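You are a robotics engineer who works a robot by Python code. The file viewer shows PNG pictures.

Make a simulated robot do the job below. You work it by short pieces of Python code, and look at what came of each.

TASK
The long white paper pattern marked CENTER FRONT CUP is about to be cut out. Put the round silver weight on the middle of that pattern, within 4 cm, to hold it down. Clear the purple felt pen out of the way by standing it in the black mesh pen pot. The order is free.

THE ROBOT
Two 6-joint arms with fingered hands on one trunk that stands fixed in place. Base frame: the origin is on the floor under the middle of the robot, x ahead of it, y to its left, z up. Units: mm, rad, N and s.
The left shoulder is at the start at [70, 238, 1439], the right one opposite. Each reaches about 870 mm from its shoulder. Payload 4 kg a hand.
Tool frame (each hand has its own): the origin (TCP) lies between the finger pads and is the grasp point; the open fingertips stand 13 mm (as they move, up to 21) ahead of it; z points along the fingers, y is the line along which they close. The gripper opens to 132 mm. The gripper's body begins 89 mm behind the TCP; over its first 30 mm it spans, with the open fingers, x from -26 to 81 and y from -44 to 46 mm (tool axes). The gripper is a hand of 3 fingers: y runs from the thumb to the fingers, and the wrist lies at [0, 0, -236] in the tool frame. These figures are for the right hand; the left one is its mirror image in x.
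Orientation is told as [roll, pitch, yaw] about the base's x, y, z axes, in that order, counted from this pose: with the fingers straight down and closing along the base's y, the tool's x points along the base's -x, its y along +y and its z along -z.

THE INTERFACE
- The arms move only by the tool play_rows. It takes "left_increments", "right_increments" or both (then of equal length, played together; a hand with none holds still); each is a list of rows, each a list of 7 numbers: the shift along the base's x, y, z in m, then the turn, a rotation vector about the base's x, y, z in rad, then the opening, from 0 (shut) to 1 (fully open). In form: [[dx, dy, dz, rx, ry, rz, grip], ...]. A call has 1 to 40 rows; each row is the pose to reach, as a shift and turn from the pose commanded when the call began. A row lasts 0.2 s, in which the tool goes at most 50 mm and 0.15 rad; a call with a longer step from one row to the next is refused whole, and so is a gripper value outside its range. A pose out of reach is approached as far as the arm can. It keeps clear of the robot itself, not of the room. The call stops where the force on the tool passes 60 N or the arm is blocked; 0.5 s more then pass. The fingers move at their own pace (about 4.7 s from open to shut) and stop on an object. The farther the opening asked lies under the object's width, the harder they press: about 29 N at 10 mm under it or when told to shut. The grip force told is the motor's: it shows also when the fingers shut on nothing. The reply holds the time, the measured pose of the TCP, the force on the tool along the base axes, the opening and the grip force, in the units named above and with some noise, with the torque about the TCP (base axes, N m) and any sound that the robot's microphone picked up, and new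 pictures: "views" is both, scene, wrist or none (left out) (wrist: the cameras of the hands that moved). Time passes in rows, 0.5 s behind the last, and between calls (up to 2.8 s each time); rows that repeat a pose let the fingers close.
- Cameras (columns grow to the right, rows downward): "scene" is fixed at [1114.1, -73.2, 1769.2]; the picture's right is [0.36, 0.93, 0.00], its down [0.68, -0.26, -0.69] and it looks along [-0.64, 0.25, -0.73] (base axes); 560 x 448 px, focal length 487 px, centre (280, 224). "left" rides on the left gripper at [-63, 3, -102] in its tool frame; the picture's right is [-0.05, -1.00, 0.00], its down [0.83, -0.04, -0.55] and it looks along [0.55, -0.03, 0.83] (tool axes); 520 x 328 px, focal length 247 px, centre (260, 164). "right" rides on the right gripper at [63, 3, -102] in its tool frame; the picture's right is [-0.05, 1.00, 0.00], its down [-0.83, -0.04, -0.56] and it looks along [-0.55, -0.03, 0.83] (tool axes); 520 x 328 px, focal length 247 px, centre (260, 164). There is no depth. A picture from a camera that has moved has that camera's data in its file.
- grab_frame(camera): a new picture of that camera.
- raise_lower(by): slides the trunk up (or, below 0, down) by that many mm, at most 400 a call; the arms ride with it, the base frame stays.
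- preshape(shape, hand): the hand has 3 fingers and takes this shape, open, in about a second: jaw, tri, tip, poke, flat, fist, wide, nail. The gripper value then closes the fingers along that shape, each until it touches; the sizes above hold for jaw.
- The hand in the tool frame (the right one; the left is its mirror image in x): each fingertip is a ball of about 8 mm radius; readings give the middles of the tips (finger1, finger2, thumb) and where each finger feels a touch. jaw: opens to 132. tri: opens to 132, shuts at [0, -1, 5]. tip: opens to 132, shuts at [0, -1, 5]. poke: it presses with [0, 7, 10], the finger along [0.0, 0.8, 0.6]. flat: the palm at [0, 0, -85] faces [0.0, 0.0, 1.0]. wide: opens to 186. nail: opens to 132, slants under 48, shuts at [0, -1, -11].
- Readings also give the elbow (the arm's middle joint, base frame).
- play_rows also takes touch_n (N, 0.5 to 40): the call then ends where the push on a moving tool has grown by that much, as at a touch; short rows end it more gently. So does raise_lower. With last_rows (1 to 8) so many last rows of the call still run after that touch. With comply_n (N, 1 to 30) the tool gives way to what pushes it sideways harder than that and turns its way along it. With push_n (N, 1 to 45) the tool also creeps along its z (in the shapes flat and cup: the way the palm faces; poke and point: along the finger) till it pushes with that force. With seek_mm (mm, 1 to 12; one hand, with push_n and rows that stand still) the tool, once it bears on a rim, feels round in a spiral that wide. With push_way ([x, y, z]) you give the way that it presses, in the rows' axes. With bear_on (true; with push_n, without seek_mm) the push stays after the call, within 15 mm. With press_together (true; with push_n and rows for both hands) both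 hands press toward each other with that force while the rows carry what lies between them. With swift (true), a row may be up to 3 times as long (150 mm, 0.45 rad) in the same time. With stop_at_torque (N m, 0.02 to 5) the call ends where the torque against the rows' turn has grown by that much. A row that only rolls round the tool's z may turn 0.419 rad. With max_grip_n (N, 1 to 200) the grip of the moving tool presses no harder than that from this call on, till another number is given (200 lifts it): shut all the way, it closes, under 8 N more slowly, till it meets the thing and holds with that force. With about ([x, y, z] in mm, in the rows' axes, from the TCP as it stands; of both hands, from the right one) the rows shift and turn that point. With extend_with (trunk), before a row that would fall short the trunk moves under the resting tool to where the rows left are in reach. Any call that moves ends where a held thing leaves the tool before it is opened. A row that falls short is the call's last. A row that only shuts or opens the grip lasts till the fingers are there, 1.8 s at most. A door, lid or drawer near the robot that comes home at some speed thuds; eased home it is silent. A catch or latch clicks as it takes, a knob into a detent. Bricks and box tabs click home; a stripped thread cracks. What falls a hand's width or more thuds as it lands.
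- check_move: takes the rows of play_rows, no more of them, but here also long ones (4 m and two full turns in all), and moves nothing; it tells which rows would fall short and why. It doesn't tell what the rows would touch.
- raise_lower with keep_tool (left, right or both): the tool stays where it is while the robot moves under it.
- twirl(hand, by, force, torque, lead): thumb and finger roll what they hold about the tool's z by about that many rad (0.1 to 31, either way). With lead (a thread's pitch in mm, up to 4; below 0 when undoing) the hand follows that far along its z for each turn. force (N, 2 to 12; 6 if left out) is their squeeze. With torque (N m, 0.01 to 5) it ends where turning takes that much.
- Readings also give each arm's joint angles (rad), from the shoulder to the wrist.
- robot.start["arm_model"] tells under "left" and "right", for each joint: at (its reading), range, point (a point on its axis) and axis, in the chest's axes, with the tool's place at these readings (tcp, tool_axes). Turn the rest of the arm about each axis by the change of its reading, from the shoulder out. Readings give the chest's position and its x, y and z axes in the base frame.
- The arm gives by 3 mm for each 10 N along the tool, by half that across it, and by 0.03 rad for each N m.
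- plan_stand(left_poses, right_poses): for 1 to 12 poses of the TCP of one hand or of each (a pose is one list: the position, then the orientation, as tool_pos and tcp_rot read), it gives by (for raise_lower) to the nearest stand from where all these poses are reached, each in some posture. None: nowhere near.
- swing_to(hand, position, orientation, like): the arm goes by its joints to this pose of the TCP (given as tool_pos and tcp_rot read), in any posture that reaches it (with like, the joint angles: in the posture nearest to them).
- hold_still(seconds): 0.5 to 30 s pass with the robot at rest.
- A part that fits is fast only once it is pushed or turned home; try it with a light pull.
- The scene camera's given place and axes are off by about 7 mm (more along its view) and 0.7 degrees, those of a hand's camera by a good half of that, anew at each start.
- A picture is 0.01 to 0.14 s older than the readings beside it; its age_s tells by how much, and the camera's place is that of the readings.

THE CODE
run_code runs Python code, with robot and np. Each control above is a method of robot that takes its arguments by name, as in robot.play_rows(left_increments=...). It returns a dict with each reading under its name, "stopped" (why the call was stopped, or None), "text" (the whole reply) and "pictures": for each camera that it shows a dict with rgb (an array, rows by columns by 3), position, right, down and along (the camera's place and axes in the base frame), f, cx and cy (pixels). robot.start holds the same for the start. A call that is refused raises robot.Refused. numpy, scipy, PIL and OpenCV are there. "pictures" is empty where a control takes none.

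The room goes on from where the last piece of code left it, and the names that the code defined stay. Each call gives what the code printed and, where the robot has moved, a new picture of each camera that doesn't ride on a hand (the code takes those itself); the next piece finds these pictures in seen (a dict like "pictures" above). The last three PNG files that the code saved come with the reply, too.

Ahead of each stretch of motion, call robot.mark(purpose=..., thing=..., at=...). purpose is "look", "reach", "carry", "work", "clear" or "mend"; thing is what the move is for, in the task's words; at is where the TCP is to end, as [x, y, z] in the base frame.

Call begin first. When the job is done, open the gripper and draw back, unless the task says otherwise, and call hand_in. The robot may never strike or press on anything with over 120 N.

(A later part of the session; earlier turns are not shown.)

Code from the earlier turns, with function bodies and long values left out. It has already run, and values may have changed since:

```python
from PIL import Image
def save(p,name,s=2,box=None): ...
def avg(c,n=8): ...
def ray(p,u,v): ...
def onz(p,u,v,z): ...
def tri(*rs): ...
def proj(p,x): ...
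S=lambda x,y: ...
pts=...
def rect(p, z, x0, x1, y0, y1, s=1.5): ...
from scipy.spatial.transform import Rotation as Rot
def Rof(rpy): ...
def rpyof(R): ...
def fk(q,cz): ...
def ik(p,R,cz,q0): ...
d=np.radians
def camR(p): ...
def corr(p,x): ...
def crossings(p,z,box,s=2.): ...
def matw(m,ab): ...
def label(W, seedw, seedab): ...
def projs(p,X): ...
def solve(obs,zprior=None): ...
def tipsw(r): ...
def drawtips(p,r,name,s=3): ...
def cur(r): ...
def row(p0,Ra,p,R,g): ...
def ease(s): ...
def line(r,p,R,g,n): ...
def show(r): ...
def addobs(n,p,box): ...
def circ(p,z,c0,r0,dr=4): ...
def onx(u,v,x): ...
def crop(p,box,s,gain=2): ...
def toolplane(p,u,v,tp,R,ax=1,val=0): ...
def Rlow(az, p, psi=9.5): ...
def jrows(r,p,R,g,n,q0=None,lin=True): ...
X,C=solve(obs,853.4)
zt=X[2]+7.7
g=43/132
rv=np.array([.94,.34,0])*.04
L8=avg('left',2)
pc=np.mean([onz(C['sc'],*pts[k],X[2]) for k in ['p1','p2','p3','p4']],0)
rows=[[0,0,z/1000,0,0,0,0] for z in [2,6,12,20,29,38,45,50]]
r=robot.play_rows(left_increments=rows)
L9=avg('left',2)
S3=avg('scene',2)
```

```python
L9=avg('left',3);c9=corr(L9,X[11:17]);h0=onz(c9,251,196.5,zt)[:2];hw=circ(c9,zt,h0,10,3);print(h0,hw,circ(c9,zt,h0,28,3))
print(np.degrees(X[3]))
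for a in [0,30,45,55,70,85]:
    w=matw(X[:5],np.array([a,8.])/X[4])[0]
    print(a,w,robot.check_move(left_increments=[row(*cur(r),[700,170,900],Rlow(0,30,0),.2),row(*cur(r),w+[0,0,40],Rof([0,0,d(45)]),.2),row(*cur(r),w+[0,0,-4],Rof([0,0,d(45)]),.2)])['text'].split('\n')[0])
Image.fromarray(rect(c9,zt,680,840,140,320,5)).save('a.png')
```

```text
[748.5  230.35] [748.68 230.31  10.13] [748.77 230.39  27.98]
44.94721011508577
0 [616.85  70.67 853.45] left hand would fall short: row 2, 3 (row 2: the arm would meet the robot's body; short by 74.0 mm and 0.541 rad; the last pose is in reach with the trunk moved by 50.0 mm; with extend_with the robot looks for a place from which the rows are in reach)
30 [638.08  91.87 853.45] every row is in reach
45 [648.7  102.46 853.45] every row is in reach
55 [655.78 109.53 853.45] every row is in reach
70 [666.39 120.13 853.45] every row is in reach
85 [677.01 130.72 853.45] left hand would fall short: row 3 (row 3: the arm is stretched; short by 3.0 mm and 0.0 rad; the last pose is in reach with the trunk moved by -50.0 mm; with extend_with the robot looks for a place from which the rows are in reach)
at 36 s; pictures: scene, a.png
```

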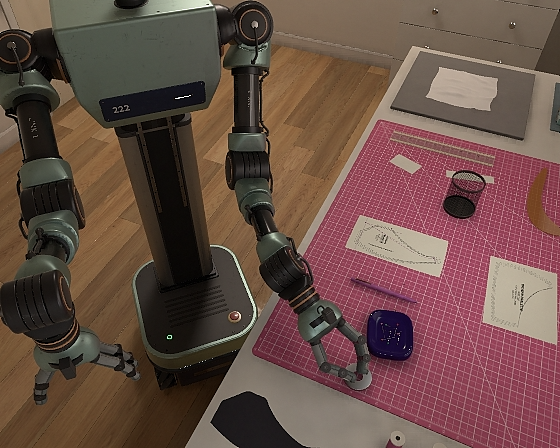

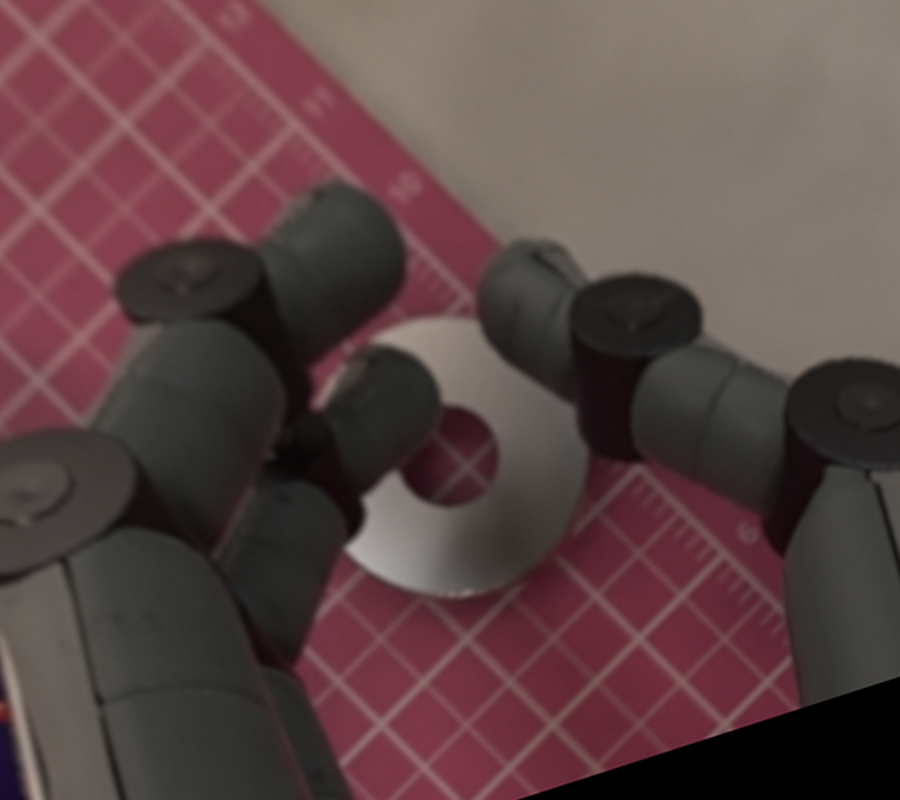

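```python
f2=np.array([12.2,16.5,4.9]);g=19/132
Rh=Rlow(15,52,0);pt=np.array([747.8,229.5,869.])-Rh@f2
p0,Ra=cur(r)
rows=line(r,pt,Rh,g,5)+[row(p0,Ra,pt-[0,0,z],Rh,g) for z in np.arange(1.3,8.5,1.3)]
robot.mark(purpose='mend',thing='round silver weight',at=(pt-[0,0,7]).round().tolist())
r=robot.play_rows(left_increments=rows,touch_n=2.5);show(r);print(tipsw(r))
L10=avg('left',2);save(L10,'l.png',4,(130,90,420,260))
```

```text
stopped stopped in row 11 (left hand): the force on the tool changed by as much as was asked; the commanded pose now lies on the row's line, as far along as the tool got
time_s: 38.9
left_tool_pos: [755.6, 214.7, 877.2]
left_tcp_rot: [0.001, -0.906, 0.264]
left_wrist_force: [-0.2, -0.9, 0.7]
left_ft_torque: [0.0, 0.02, -0.02]
left_width: 18.1
left_gripper_force: 0.1
left_shape: jaw
left_fingertips: [[-12.5, 17.3, 5.9], [12.6, 16.5, 4.6], [0.8, -18.9, 4.3]]
left_touch: [-, [17.9, 24.8, 3.0], -]
left_joint angles: [0.534, -0.152, 0.0, 1.166, -0.476, -0.848, 2.007]
left_elbow: [258.6, 188.8, 1012.1]
left joints allow a turn about the tool's z of: [4.887, -0.873]
trunk travel left (down, up): [-716.0, 224.0]
chest position: [3.5, -1.6, 1269.7]
stopped in row 11 (left hand): the force on the tool changed by as much as was asked; the commanded pose now lies on the row's line, as far along as the tool got
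[[763.   234.63 883.41]
 [747.27 229.55 864.46]
 [763.34 197.22 873.91]]
at 39 s; pictures: scene, l.png
```

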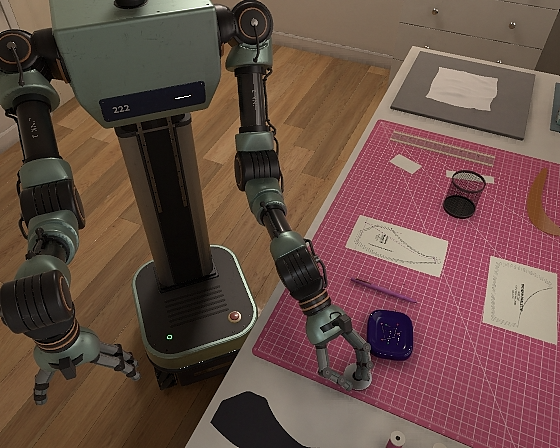

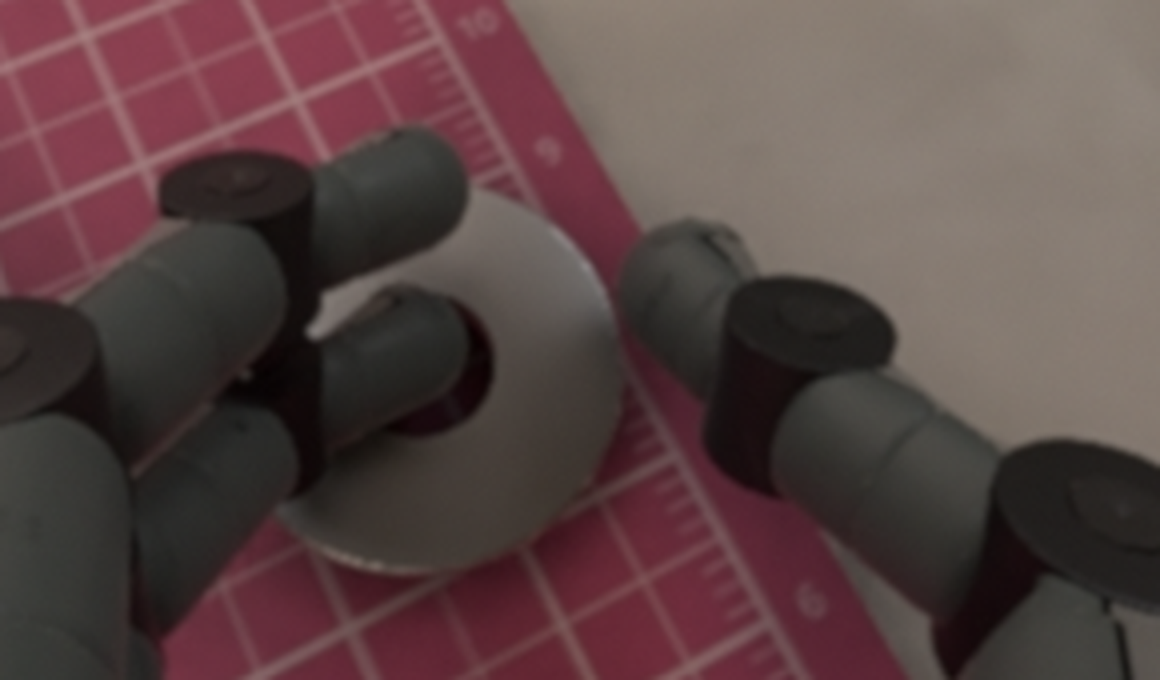

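```python
p0,Ra=cur(r);fa=p0+Ra@f2;fb=np.array([660.5,113.5,862.5]);n=18;rows=[]
for i in range(1,n+1):
    s=ease(i/n);R=Rlow(15-33*s,52-10*s,0);f=fa+(fb-fa)*s;f[2]=fa[2]+(fb[2]-fa[2])*min(1,i/3)
    rows.append(row(p0,Ra,f-R@f2,R,g))
c=robot.check_move(left_increments=rows)['text'];print(c)
if 'every row' in c:
    robot.mark(purpose='mend',thing='round silver weight',at=(fb-R@f2).round().tolist())
    r=robot.play_rows(left_increments=rows);show(r);print(tipsw(r))
    L10=avg('left',2);save(L10,'l.png',2)
```

```text
left hand would fall short: row 10, 11, 12, 13, 14, 15, 16, 17, 18 (row 10: the arm would meet the robot's body; short by 15.0 mm and 0.052 rad; the last pose is in reach with the trunk moved by -300.0 mm; with extend_with the robot looks for a place from which the rows are in reach)
left fingertips at the last pose, as now bent (base frame): [[680.0, 109.0, 878.0], [663.0, 114.0, 862.0], [659.0, 78.0, 871.0]]
at 39 s; pictures: scene
```

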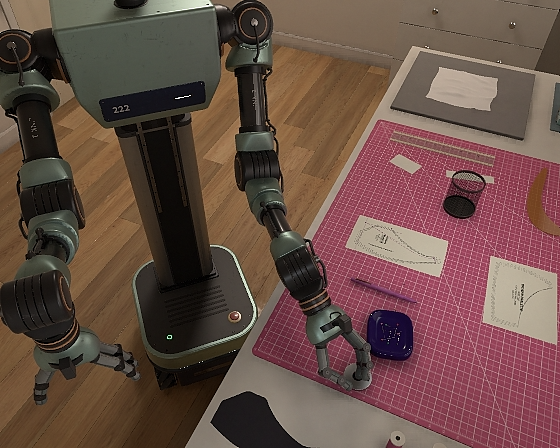

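```python
for daz in [42,48,54,60]:
    rows=[]
    for i in range(1,n+1):
        s=ease(i/n);R=Rlow(15-daz*s,52-12*s,0);f=fa+(fb-fa)*s;f[2]=fa[2]+(fb[2]-fa[2])*min(1,i/3)
        rows.append(row(p0,Ra,f-R@f2,R,g))
    c=robot.check_move(left_increments=rows)['text'];print(daz,c)
    if 'every row' in c: break
if 'every row' in c:
    robot.mark(purpose='mend',thing='round silver weight',at=(fb-R@f2).round().tolist())
    r=robot.play_rows(left_increments=rows);show(r);print(tipsw(r))
    L10=avg('left',2);save(L10,'l.png',2)
```

```text
42 left hand would fall short: row 15, 16, 17, 18 (row 15: the arm would meet the robot's body; short by 9.0 mm and 0.052 rad; the last pose is in reach with the trunk moved by 100.0 mm; with extend_with the robot looks for a place from which the rows are in reach)
left fingertips at the last pose, as now bent (base frame): [[680.0, 106.0, 877.0], [663.0, 114.0, 862.0], [654.0, 78.0, 871.0]]
48 every row is in reach
left fingertips at the last pose, as now bent (base frame): [[679.0, 104.0, 877.0], [663.0, 114.0, 862.0], [650.0, 79.0, 871.0]]
stopped None
time_s: 42.7
left_tool_pos: [657.2, 98.3, 874.0]
left_tcp_rot: [0.004, -0.702, -0.578]
left_wrist_force: [0.5, 1.3, 2.0]
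left_ft_torque: [0.09, -0.02, 0.02]
left_width: 17.8
left_gripper_force: 0.1
left_shape: jaw
left_fingertips: [[-12.5, 17.3, 5.9], [12.4, 18.5, 5.6], [0.8, -18.9, 4.3]]
left_touch: [-, [15.4, 15.3, 13.6], -]
left_joint angles: [0.384, -0.154, 0.0, 1.501, 0.22, -1.283, 1.009]
left_elbow: [215.8, 191.3, 987.3]
left joints allow a turn about the tool's z of: [4.014, -1.92]
trunk travel left (down, up): [-716.0, 224.0]
chest position: [3.2, -1.4, 1269.7]
[[677.81 105.54 877.62]
 [662.38 117.04 861.77]
 [648.74  81.27 870.14]]
at 43 s; pictures: scene, l.png
```

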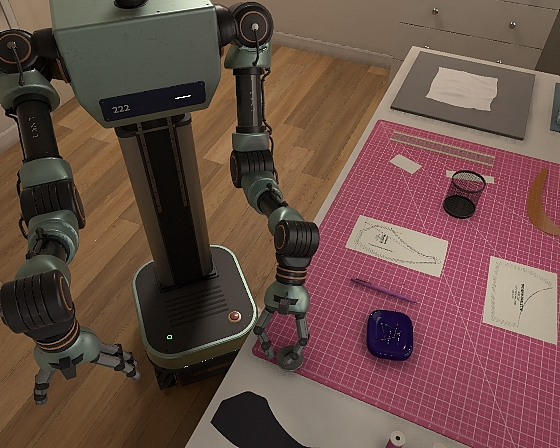

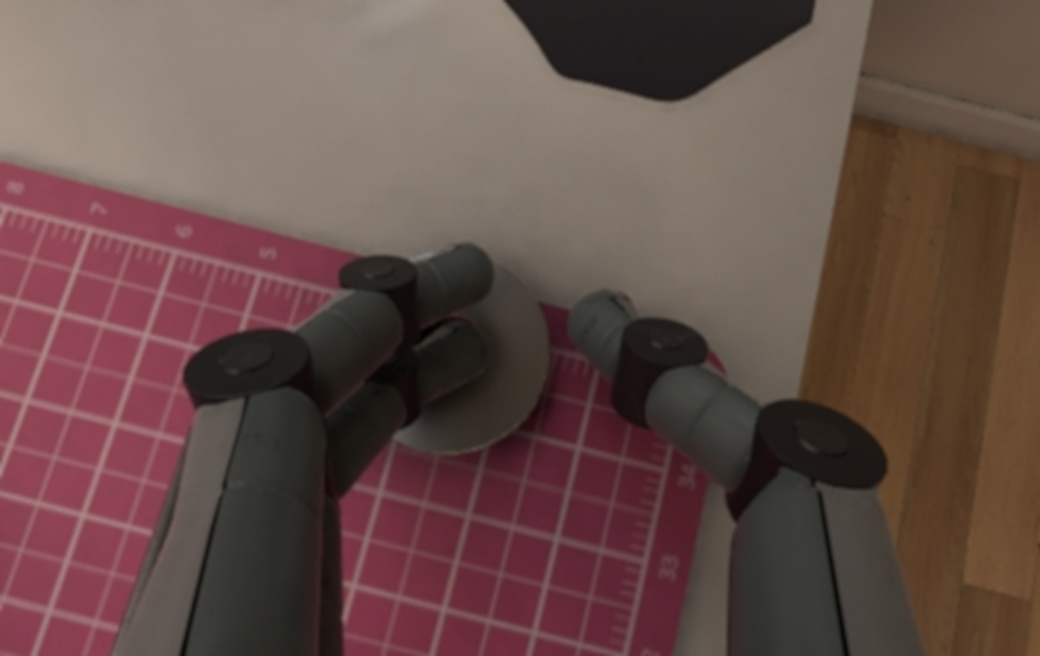

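```python
p0,Ra=cur(r)
robot.mark(purpose='reach',thing='round silver weight',at=[666,120,853])
rows=[row(p0,Ra,p0+[0,0,5],Ra,g),row(p0,Ra,p0+[0,0,16],Ra,g),row(p0,Ra,p0+[2,5,30],Rlow(-32,36,0),g),row(p0,Ra,p0+[4,10,38],Rlow(-30,31,0),g)]
r=robot.play_rows(left_increments=rows);print(r['stopped'],r['left_tool_pos'])
r=robot.preshape(shape='nail',hand='left');show(r)
L11=avg('left',3);c11=corr(L11,X[11:17]);w=circ(c11,zt,(666,120),28,5);w=circ(c11,zt,w[:2],28,3);print(w)
save(L11,'l0.png',2)
Rn=Rof([0,0,d(45)]);g=60/132
rows=line(r,[w[0],w[1],884],Rn,g,14)
c=robot.check_move(left_increments=rows)['text'];print(c)
if 'every row' in c and abs(w[2]-28)<1:
    r=robot.play_rows(left_increments=rows);show(r);print(tipsw(r))
    L12=avg('left',3);drawtips(L12,r,'l.png',3)
```

```text
None [663.1, 107.3, 911.1]
stopped None
time_s: 45.5
left_tool_pos: [663.0, 107.5, 911.3]
left_tcp_rot: [-0.011, -0.542, -0.519]
left_wrist_force: [-0.2, 0.3, 0.2]
left_ft_torque: [-0.04, 0.0, -0.01]
left_width: 131.9
left_gripper_force: 0.1
left_shape: nail
left_fingertips: [[-11.6, 73.5, 5.9], [11.6, 73.4, 6.9], [0.0, -73.4, 5.3]]
left_joint angles: [0.529, -0.18, 0.0, 1.463, 0.087, -1.511, 1.119]
left_elbow: [252.9, 181.9, 1013.5]
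trunk travel left (down, up): [-716.0, 224.0]
chest position: [3.5, -1.5, 1269.7]
[664.96 117.77  28.15]
every row is in reach
left fingertips at the last pose, as now bent (base frame): [[622.0, 177.0, 879.0], [605.0, 160.0, 879.0], [717.0, 65.0, 880.0]]
Traceback (most recent call last):
  File "code30", line 12, in <module>
    r=robot.play_rows(left_increments=rows);show(r);print(tipsw(r))
Refused: row 7 steps farther than a row can; nothing moved
at 46 s; pictures: scene, l0.png
```

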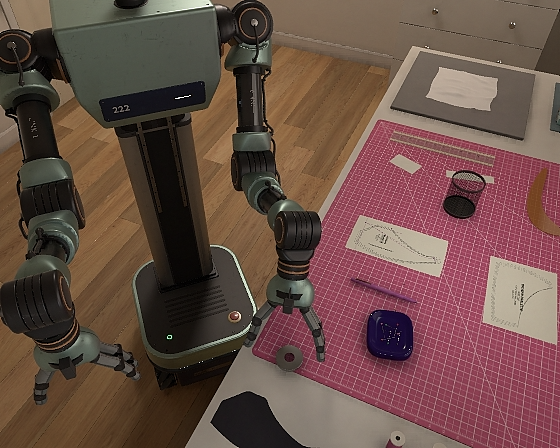

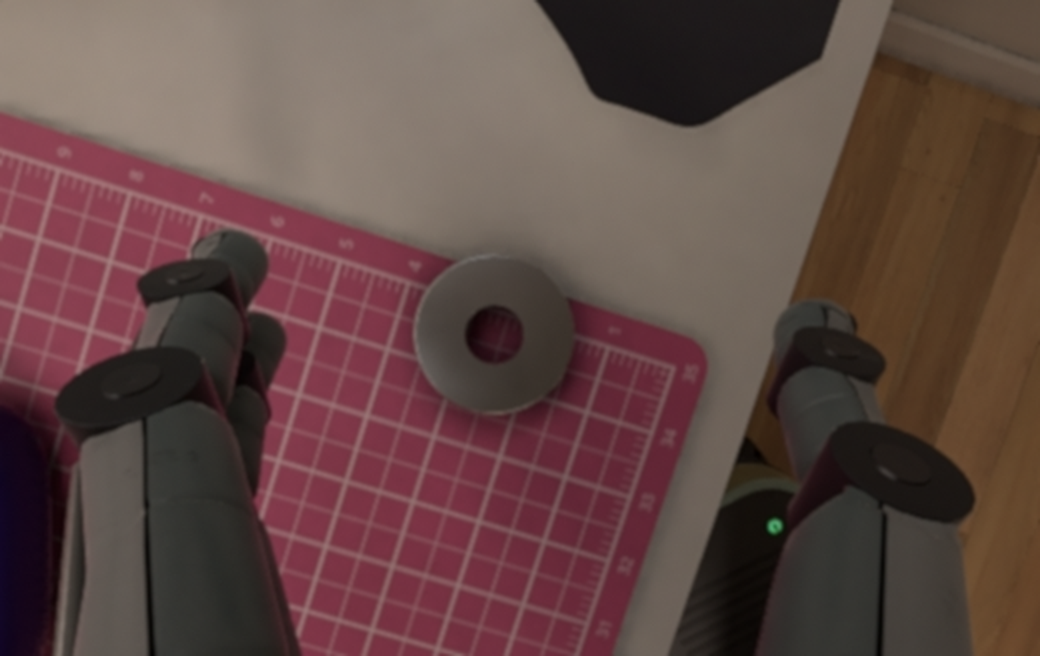

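```python
rows=line(r,[w[0],w[1],880],Rn,g,16)
r=robot.play_rows(left_increments=rows);show(r);print(tipsw(r))
L12=avg('left',3);drawtips(L12,r,'l.png',3);print(circ(corr(L12,X[11:17]),zt,w[:2],28,3))
S3=avg('scene',3);save(S3,'s.png',9,(240,290,350,390))
```

```text
stopped None
time_s: 49.3
left_tool_pos: [667.6, 116.8, 880.2]
left_tcp_rot: [0.003, 0.002, 0.783]
left_wrist_force: [0.6, -0.6, -0.3]
left_ft_torque: [-0.01, -0.02, -0.05]
left_width: 59.8
left_gripper_force: 0.1
left_shape: nail
left_fingertips: [[-12.0, 37.9, -2.3], [11.9, 37.5, -3.7], [0.3, -38.6, -4.4]]
left_joint angles: [1.007, -0.206, 0.0, 0.623, -0.11, -1.641, 2.52]
left_elbow: [351.6, 171.0, 1130.4]
left joints allow a turn about the tool's z of: [5.411, -0.349]
trunk travel left (down, up): [-716.0, 224.0]
chest position: [4.0, -1.6, 1269.7]
[[649.38 152.13 882.59]
 [632.73 134.98 884.04]
 [694.63  89.23 884.48]]
[663.57 117.6   28.3 ]
at 49 s; pictures: scene, l.png, s.png
```

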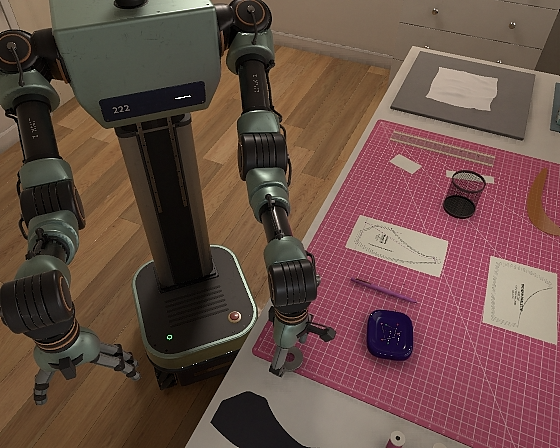

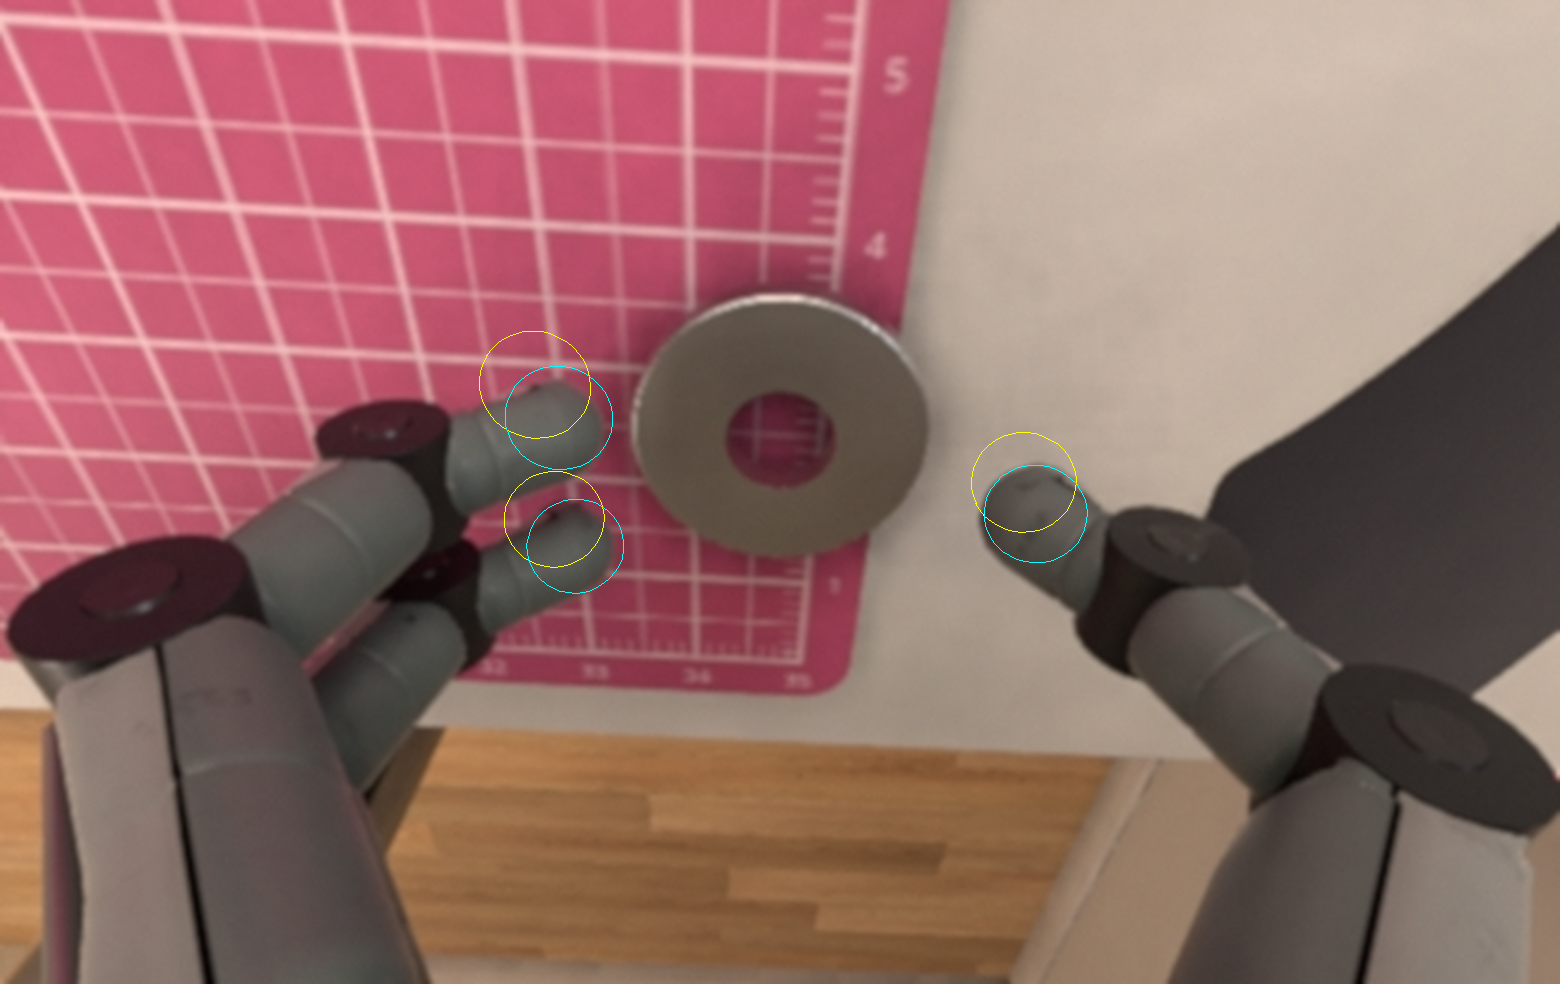

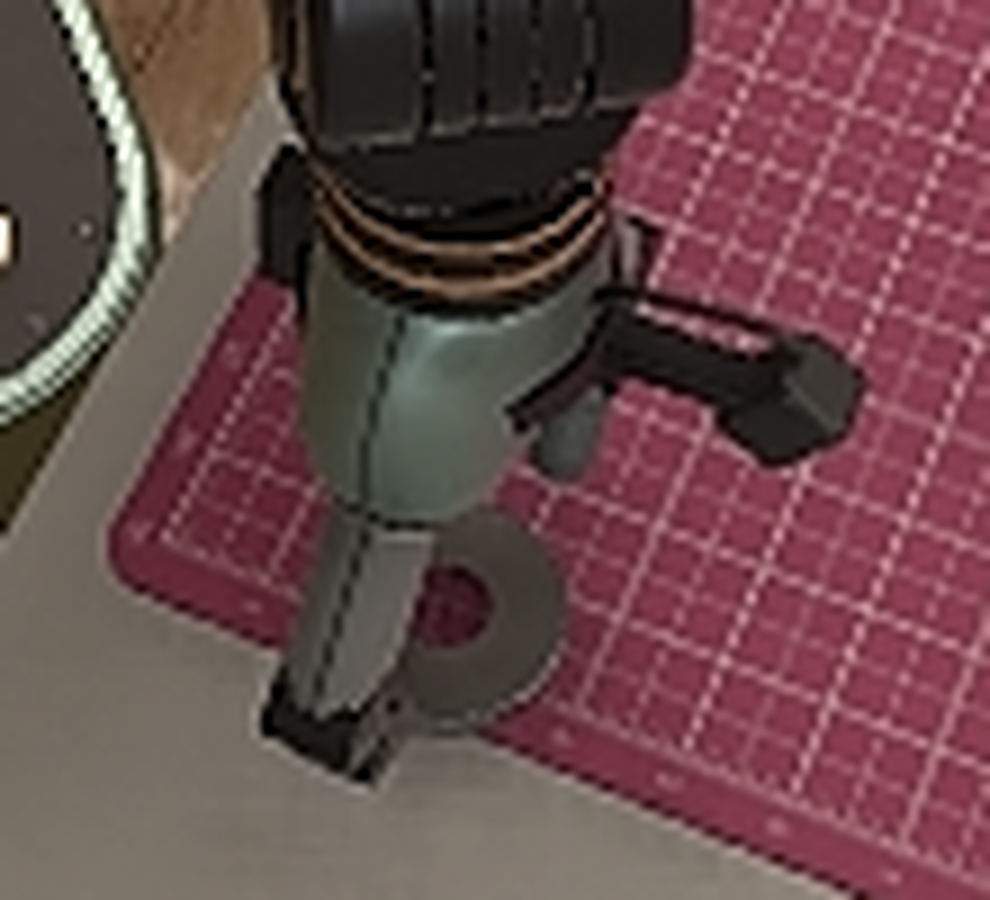

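```python
print('thumb DIP',onx(1182/3,545/3,-9),'f1 DIP',onx(383/3,430/3,-20))
p0,Ra=cur(r);dxy=(np.array([665.2,117.1])-p0[:2])/1000;rv=np.array([.707,.707,0])*.037
zs=[3,8,12,15]+list(np.arange(16.5,27,1.2))
rows=[[*(dxy*min(1,z/8)),-z/1000,*(rv*min(1,z/8)),g] for z in zs]
r=robot.play_rows(left_increments=rows,touch_n=3);show(r);print(tipsw(r))
L13=avg('left',3);save(L13,'l.png',4,(130,80,420,250));print(circ(corr(L13,X[11:17]),zt,w[:2],28,3))
```

```text
thumb DIP [ -9.   -51.85 -23.18] f1 DIP [-20.    53.82 -21.69]
stopped stopped in row 12 (left hand): the force on the tool changed by as much as was asked; the commanded pose now lies on the row's line, as far along as the tool got
time_s: 52.2
left_tool_pos: [666.5, 117.6, 858.7]
left_tcp_rot: [0.038, 0.004, 0.783]
left_wrist_force: [0.9, 0.2, 2.2]
left_ft_torque: [0.0, -0.03, 0.01]
left_width: 59.8
left_gripper_force: 0.1
left_shape: nail
left_fingertips: [[-12.0, 37.9, -2.3], [11.9, 37.5, -3.7], [0.3, -38.6, -4.4]]
left_touch: [-, -, [-1.4, -38.7, 7.2]]
left_joint angles: [1.1, -0.204, 0.0, 0.377, -0.113, -1.515, 2.546]
left_elbow: [362.6, 173.6, 1152.7]
left joints allow a turn about the tool's z of: [5.585, -0.349]
trunk travel left (down, up): [-716.0, 224.0]
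chest position: [4.4, -1.2, 1269.7]
stopped in row 12 (left hand): the force on the tool changed by as much as was asked; the commanded pose now lies on the row's line, as far along as the tool got
[[648.36 152.86 862.39]
 [631.75 135.68 863.87]
 [693.62  89.94 861.63]]
[662.79 117.84  28.35]
at 52 s; pictures: scene, l.png
```

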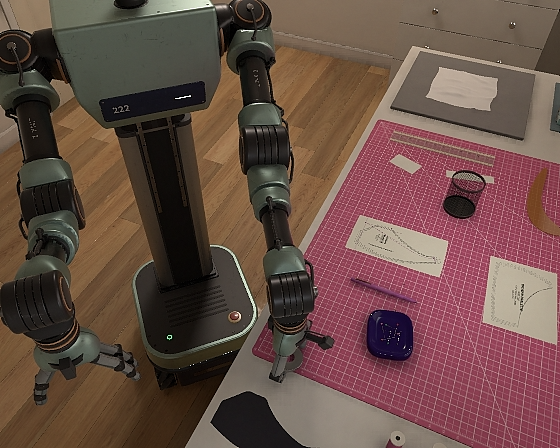

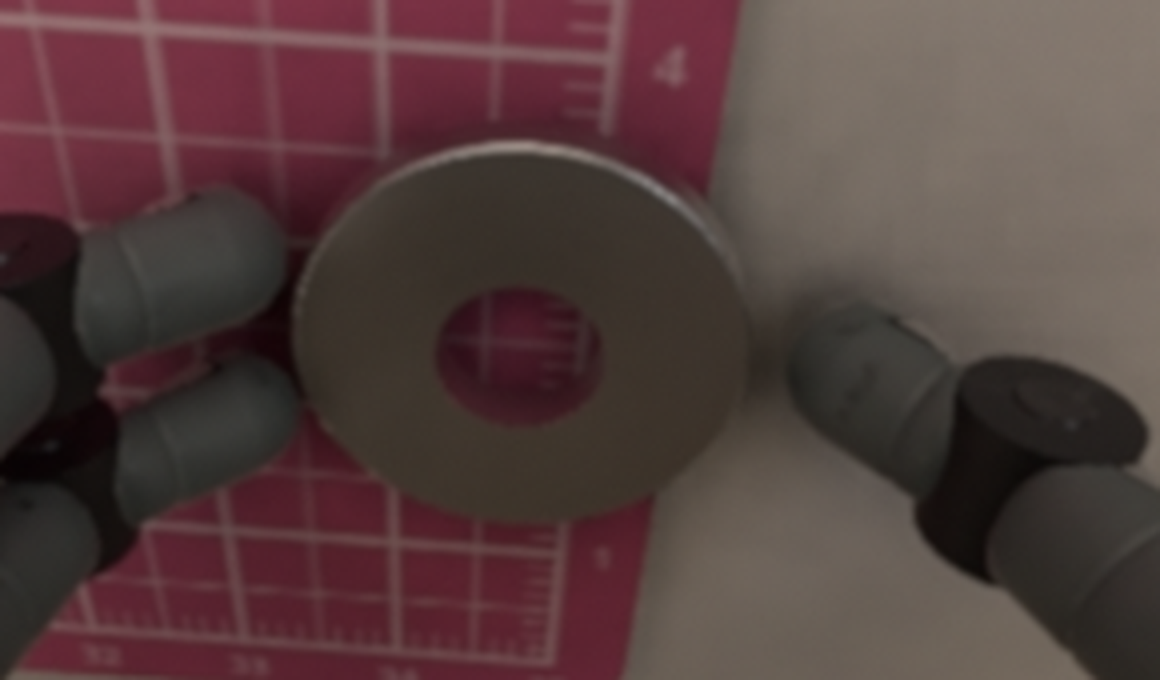

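```python
rv=np.array([.707,.707,0])*-.008
rows=[[-.0022,-.0003,-.0015,*rv,g]]*2+[[-.0022,-.0003,-.0015,*rv,0]]*2
r=robot.play_rows(left_increments=rows,push_n=6,max_grip_n=8);show(r);print(tipsw(r))
L14=avg('left',3);save(L14,'l.png',4,(130,80,420,250));print(circ(corr(L14,X[11:17]),zt,w[:2],28,3))
```

```text
stopped None
time_s: 54.3
left_tool_pos: [662.5, 116.7, 852.1]
left_tcp_rot: [0.032, 0.0, 0.785]
left_wrist_force: [0.2, 0.2, 4.5]
left_mean force: [0.09, 0.1, 3.0]
left_ft_torque: [0.07, 0.1, 0.01]
left_width: 45.2
left_gripper_force: 8.1
left_shape: nail
left_fingertips: [[-11.5, 29.2, -10.5], [11.5, 27.0, -11.0], [-0.3, -35.3, -8.9]]
left_touch: [[-7.3, 24.7, -4.0], [8.8, 22.4, -5.9], [1.1, -28.8, -9.0]]
left_joint angles: [1.047, -0.206, 0.0, 0.459, -0.124, -1.539, 2.541]
left_elbow: [355.0, 171.8, 1141.4]
left joints allow a turn about the tool's z of: [5.411, -0.349]
trunk travel left (down, up): [-716.0, 224.0]
chest position: [3.9, -0.6, 1268.5]
[[650.24 145.24 863.53]
 [635.54 127.41 863.96]
 [687.85  91.75 859.87]]
[663.71 116.28  28.31]
at 54 s; pictures: scene, l.png
```

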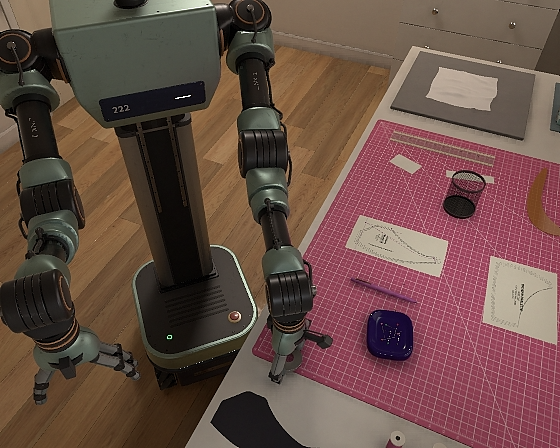

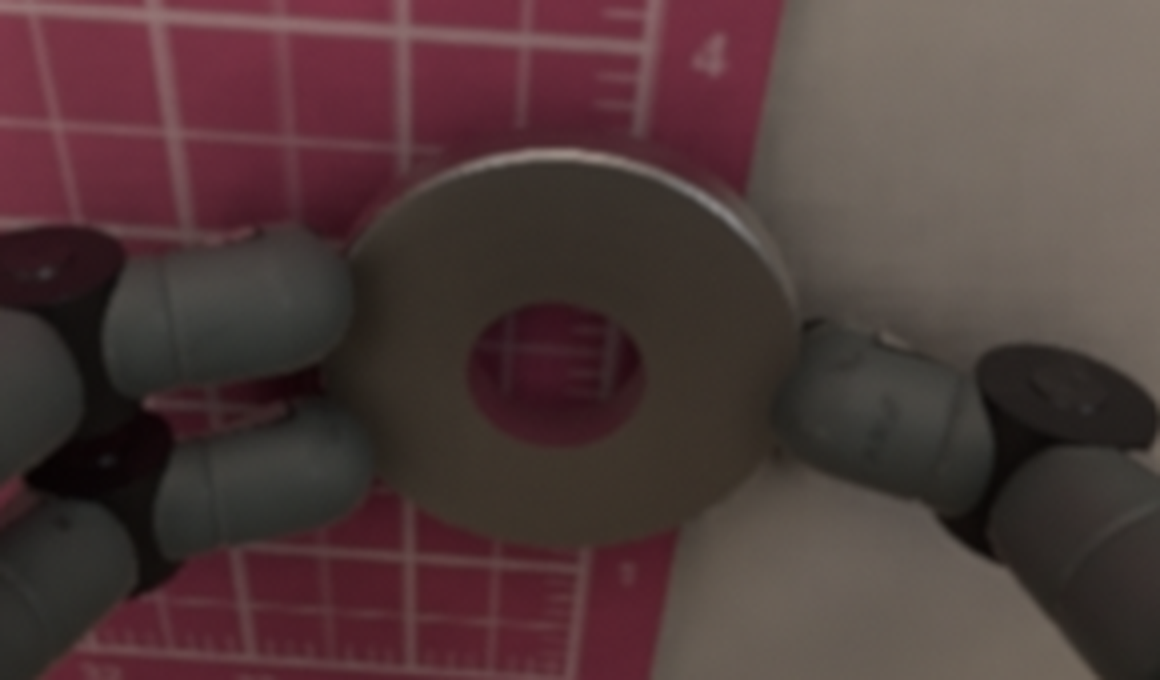

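```python
robot.mark(purpose='carry',thing='round silver weight',at=[round(pc[0]),round(pc[1]),855])
rows=[[0,0,z/1000,0,0,0,0] for z in [2,5,9,14,19,22]]
r=robot.play_rows(left_increments=rows);show(r);print(tipsw(r))
L15=avg('left',3);save(L15,'l.png',4,(130,80,420,250))
S3=avg('scene',3);save(S3,'s.png',9,(240,290,350,390))
```

```text
stopped None
time_s: 56.6
left_tool_pos: [660.1, 117.0, 873.4]
left_tcp_rot: [0.03, 0.0, 0.785]
left_wrist_force: [1.2, -0.1, -2.0]
left_ft_torque: [-0.01, -0.01, -0.01]
left_width: 44.8
left_gripper_force: 7.9
left_shape: nail
left_fingertips: [[-11.5, 29.2, -10.5], [11.5, 27.0, -11.0], [-0.3, -35.3, -8.9]]
left_touch: [[-6.7, 24.0, -3.5], [8.2, 22.9, -2.5], [1.5, -29.1, -8.6]]
left_joint angles: [0.997, -0.213, 0.0, 0.62, -0.133, -1.648, 2.527]
left_elbow: [350.9, 168.9, 1121.3]
left joints allow a turn about the tool's z of: [5.411, -0.349]
trunk travel left (down, up): [-716.0, 224.0]
chest position: [3.6, -0.8, 1268.9]
[[647.83 145.55 884.77]
 [633.12 127.73 885.2 ]
 [685.44  92.06 881.24]]
at 57 s; pictures: scene, l.png, s.png
```

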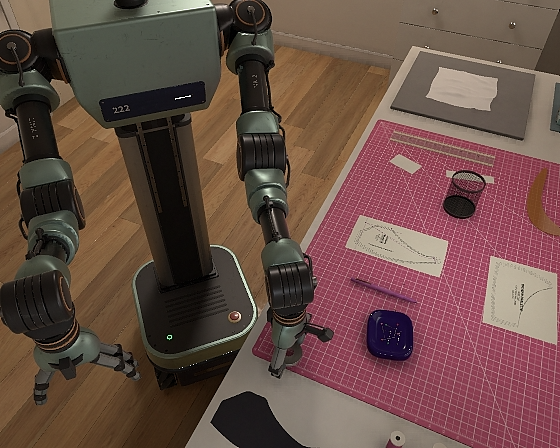

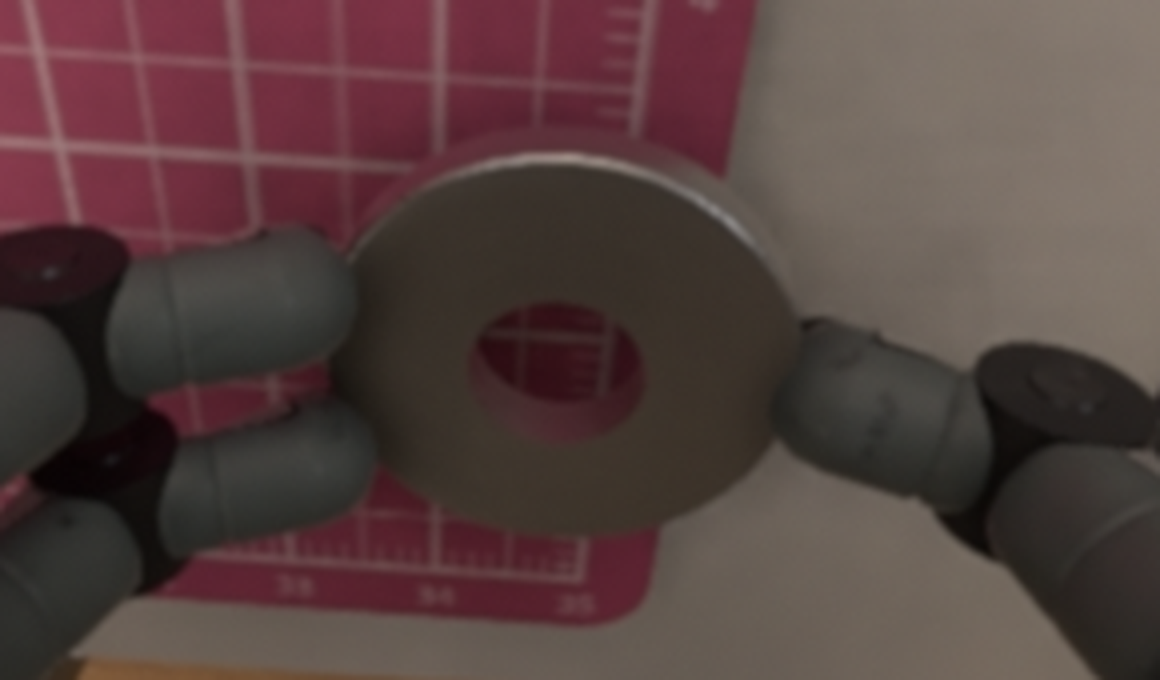

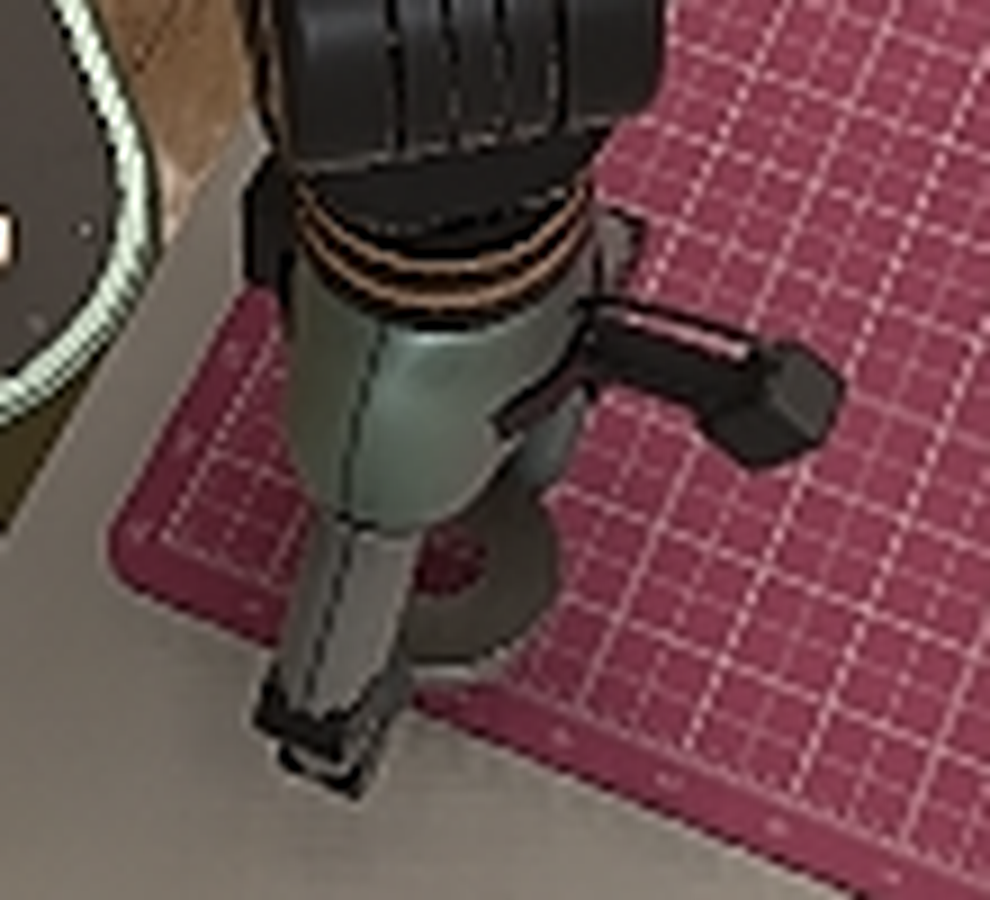

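```python
p0,Ra=cur(r);pe=np.array([pc[0]-1,pc[1]+.5,872.]);Re=Rof([.005,0,d(45)]);n=20;rows=[]
rv=Rot.from_matrix(Re@Ra.T).as_rotvec()
for i in range(1,n+1):
    s=ease(i/n);p=p0+(pe-p0)*s+[0,0,20*np.sin(np.pi*i/n)]
    rows.append([*((p-p0)/1000),*(rv*s),0])
c=robot.check_move(left_increments=rows)['text'];print(c)
if 'every row' in c:
    r=robot.play_rows(left_increments=rows);show(r);print(tipsw(r))
    L16=avg('left',3);save(L16,'l.png',3)
```

```text
left hand would fall short: row 10, 11, 12, 13, 14 (row 10: joint 5 at its end (1 is at the shoulder); short by 22.0 mm and 0.0 rad; another posture of the arm reaches the last pose; with extend_with the robot looks for a place from which the rows are in reach)
left fingertips at the last pose, as now bent (base frame): [[455.0, 510.0, 884.0], [440.0, 492.0, 884.0], [492.0, 457.0, 881.0]]
at 57 s; pictures: scene
```

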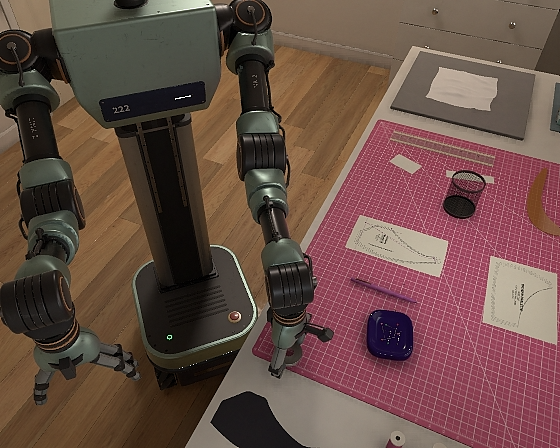

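```python
for lean in [3,5,7]:
    rows=[]
    for i in range(1,n+1):
        s=ease(i/n);p=p0+(pe-p0)*s+[0,0,16*np.sin(np.pi*i/n)]
        R=Rot.from_rotvec([0,-d(lean)*np.sin(np.pi*s),0]).as_matrix()@Rot.from_rotvec(rv*s).as_matrix()@Ra
        rows.append(row(p0,Ra,p,R,0))
    c=robot.check_move(left_increments=rows)['text'];print(lean,c)
    if 'every row' in c: break
if 'every row' in c:
    r=robot.play_rows(left_increments=rows);show(r);print(tipsw(r))
    L16=avg('left',3);save(L16,'l.png',3)
```

```text
3 every row is in reach
left fingertips at the last pose, as now bent (base frame): [[455.0, 510.0, 884.0], [440.0, 492.0, 884.0], [492.0, 457.0, 881.0]]
stopped None
time_s: 61.5
left_tool_pos: [467.5, 480.7, 873.0]
left_tcp_rot: [0.006, 0.003, 0.782]
left_wrist_force: [0.2, -0.7, -2.1]
left_ft_torque: [0.05, -0.01, 0.01]
left_width: 44.8
left_gripper_force: 8.0
left_shape: nail
left_fingertips: [[-12.0, 28.4, -10.9], [11.5, 27.0, -11.0], [0.2, -36.0, -8.9]]
left_touch: [[-7.3, 23.9, -3.3], [7.4, 22.5, -4.1], [2.7, -29.5, -8.9]]
left_joint angles: [0.241, 0.771, 0.0, 1.581, 0.771, -1.822, 2.36]
left_elbow: [154.4, 461.4, 1050.7]
left joints allow a turn about the tool's z of: [5.236, -0.524]
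trunk travel left (down, up): [-716.0, 224.0]
chest position: [3.6, 0.9, 1269.7]
[[456.07 509.28 884.03]
 [440.38 491.73 884.2 ]
 [492.78 455.   881.68]]
at 62 s; pictures: scene, l.png
```

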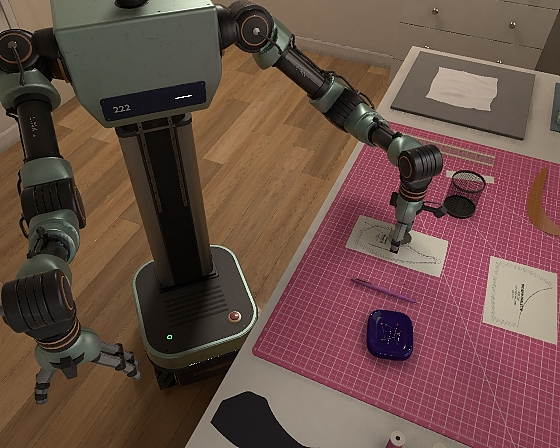

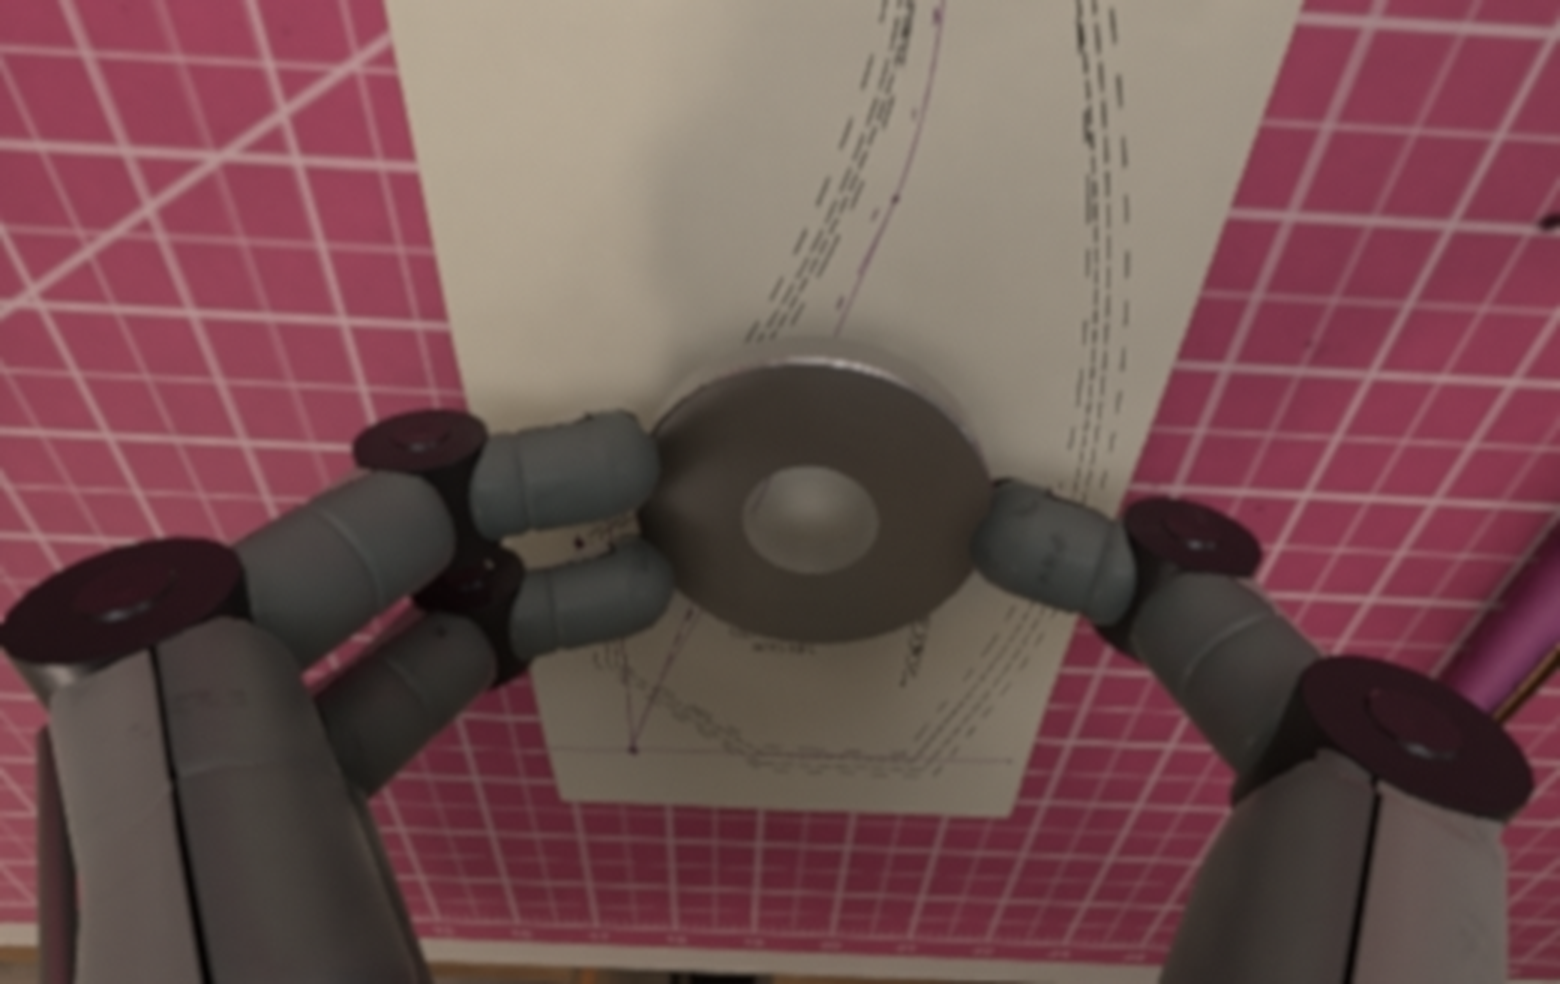

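```python
zs=[3,8,12,15,17]+list(np.arange(18.2,26,1.1))
rows=[[.002*min(1,z/12),-.002*min(1,z/12),-z/1000,0,0,0,0] for z in zs]
r=robot.play_rows(left_increments=rows,touch_n=2.5);show(r);print(tipsw(r))
L17=avg('left',2);save(L17,'l.png',2)
```

```text
stopped stopped in row 9 (left hand): the force on the tool changed by as much as was asked; the commanded pose now lies on the row's line, as far along as the tool got
time_s: 63.8
left_tool_pos: [468.8, 478.6, 856.8]
left_tcp_rot: [0.008, 0.003, 0.782]
left_wrist_force: [0.9, -0.5, 1.5]
left_ft_torque: [0.03, 0.1, 0.02]
left_width: 44.6
left_gripper_force: 8.1
left_shape: nail
left_fingertips: [[-12.9, 28.2, -9.7], [12.4, 27.7, -11.0], [-0.3, -35.3, -9.8]]
left_touch: [[-7.3, 24.8, -3.4], [8.8, 22.7, -3.5], [1.6, -28.0, -9.2]]
left_joint angles: [0.237, 0.738, 0.0, 1.552, 0.73, -1.796, 2.339]
left_elbow: [153.5, 452.1, 1045.0]
left joints allow a turn about the tool's z of: [5.236, -0.524]
trunk travel left (down, up): [-716.0, 224.0]
chest position: [3.7, 0.8, 1268.5]
stopped in row 9 (left hand): the force on the tool changed by as much as was asked; the commanded pose now lies on the row's line, as far along as the tool got
[[458.16 507.66 866.69]
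 [440.57 489.48 868.06]
 [493.96 453.73 866.32]]
at 64 s; pictures: scene, l.png
```

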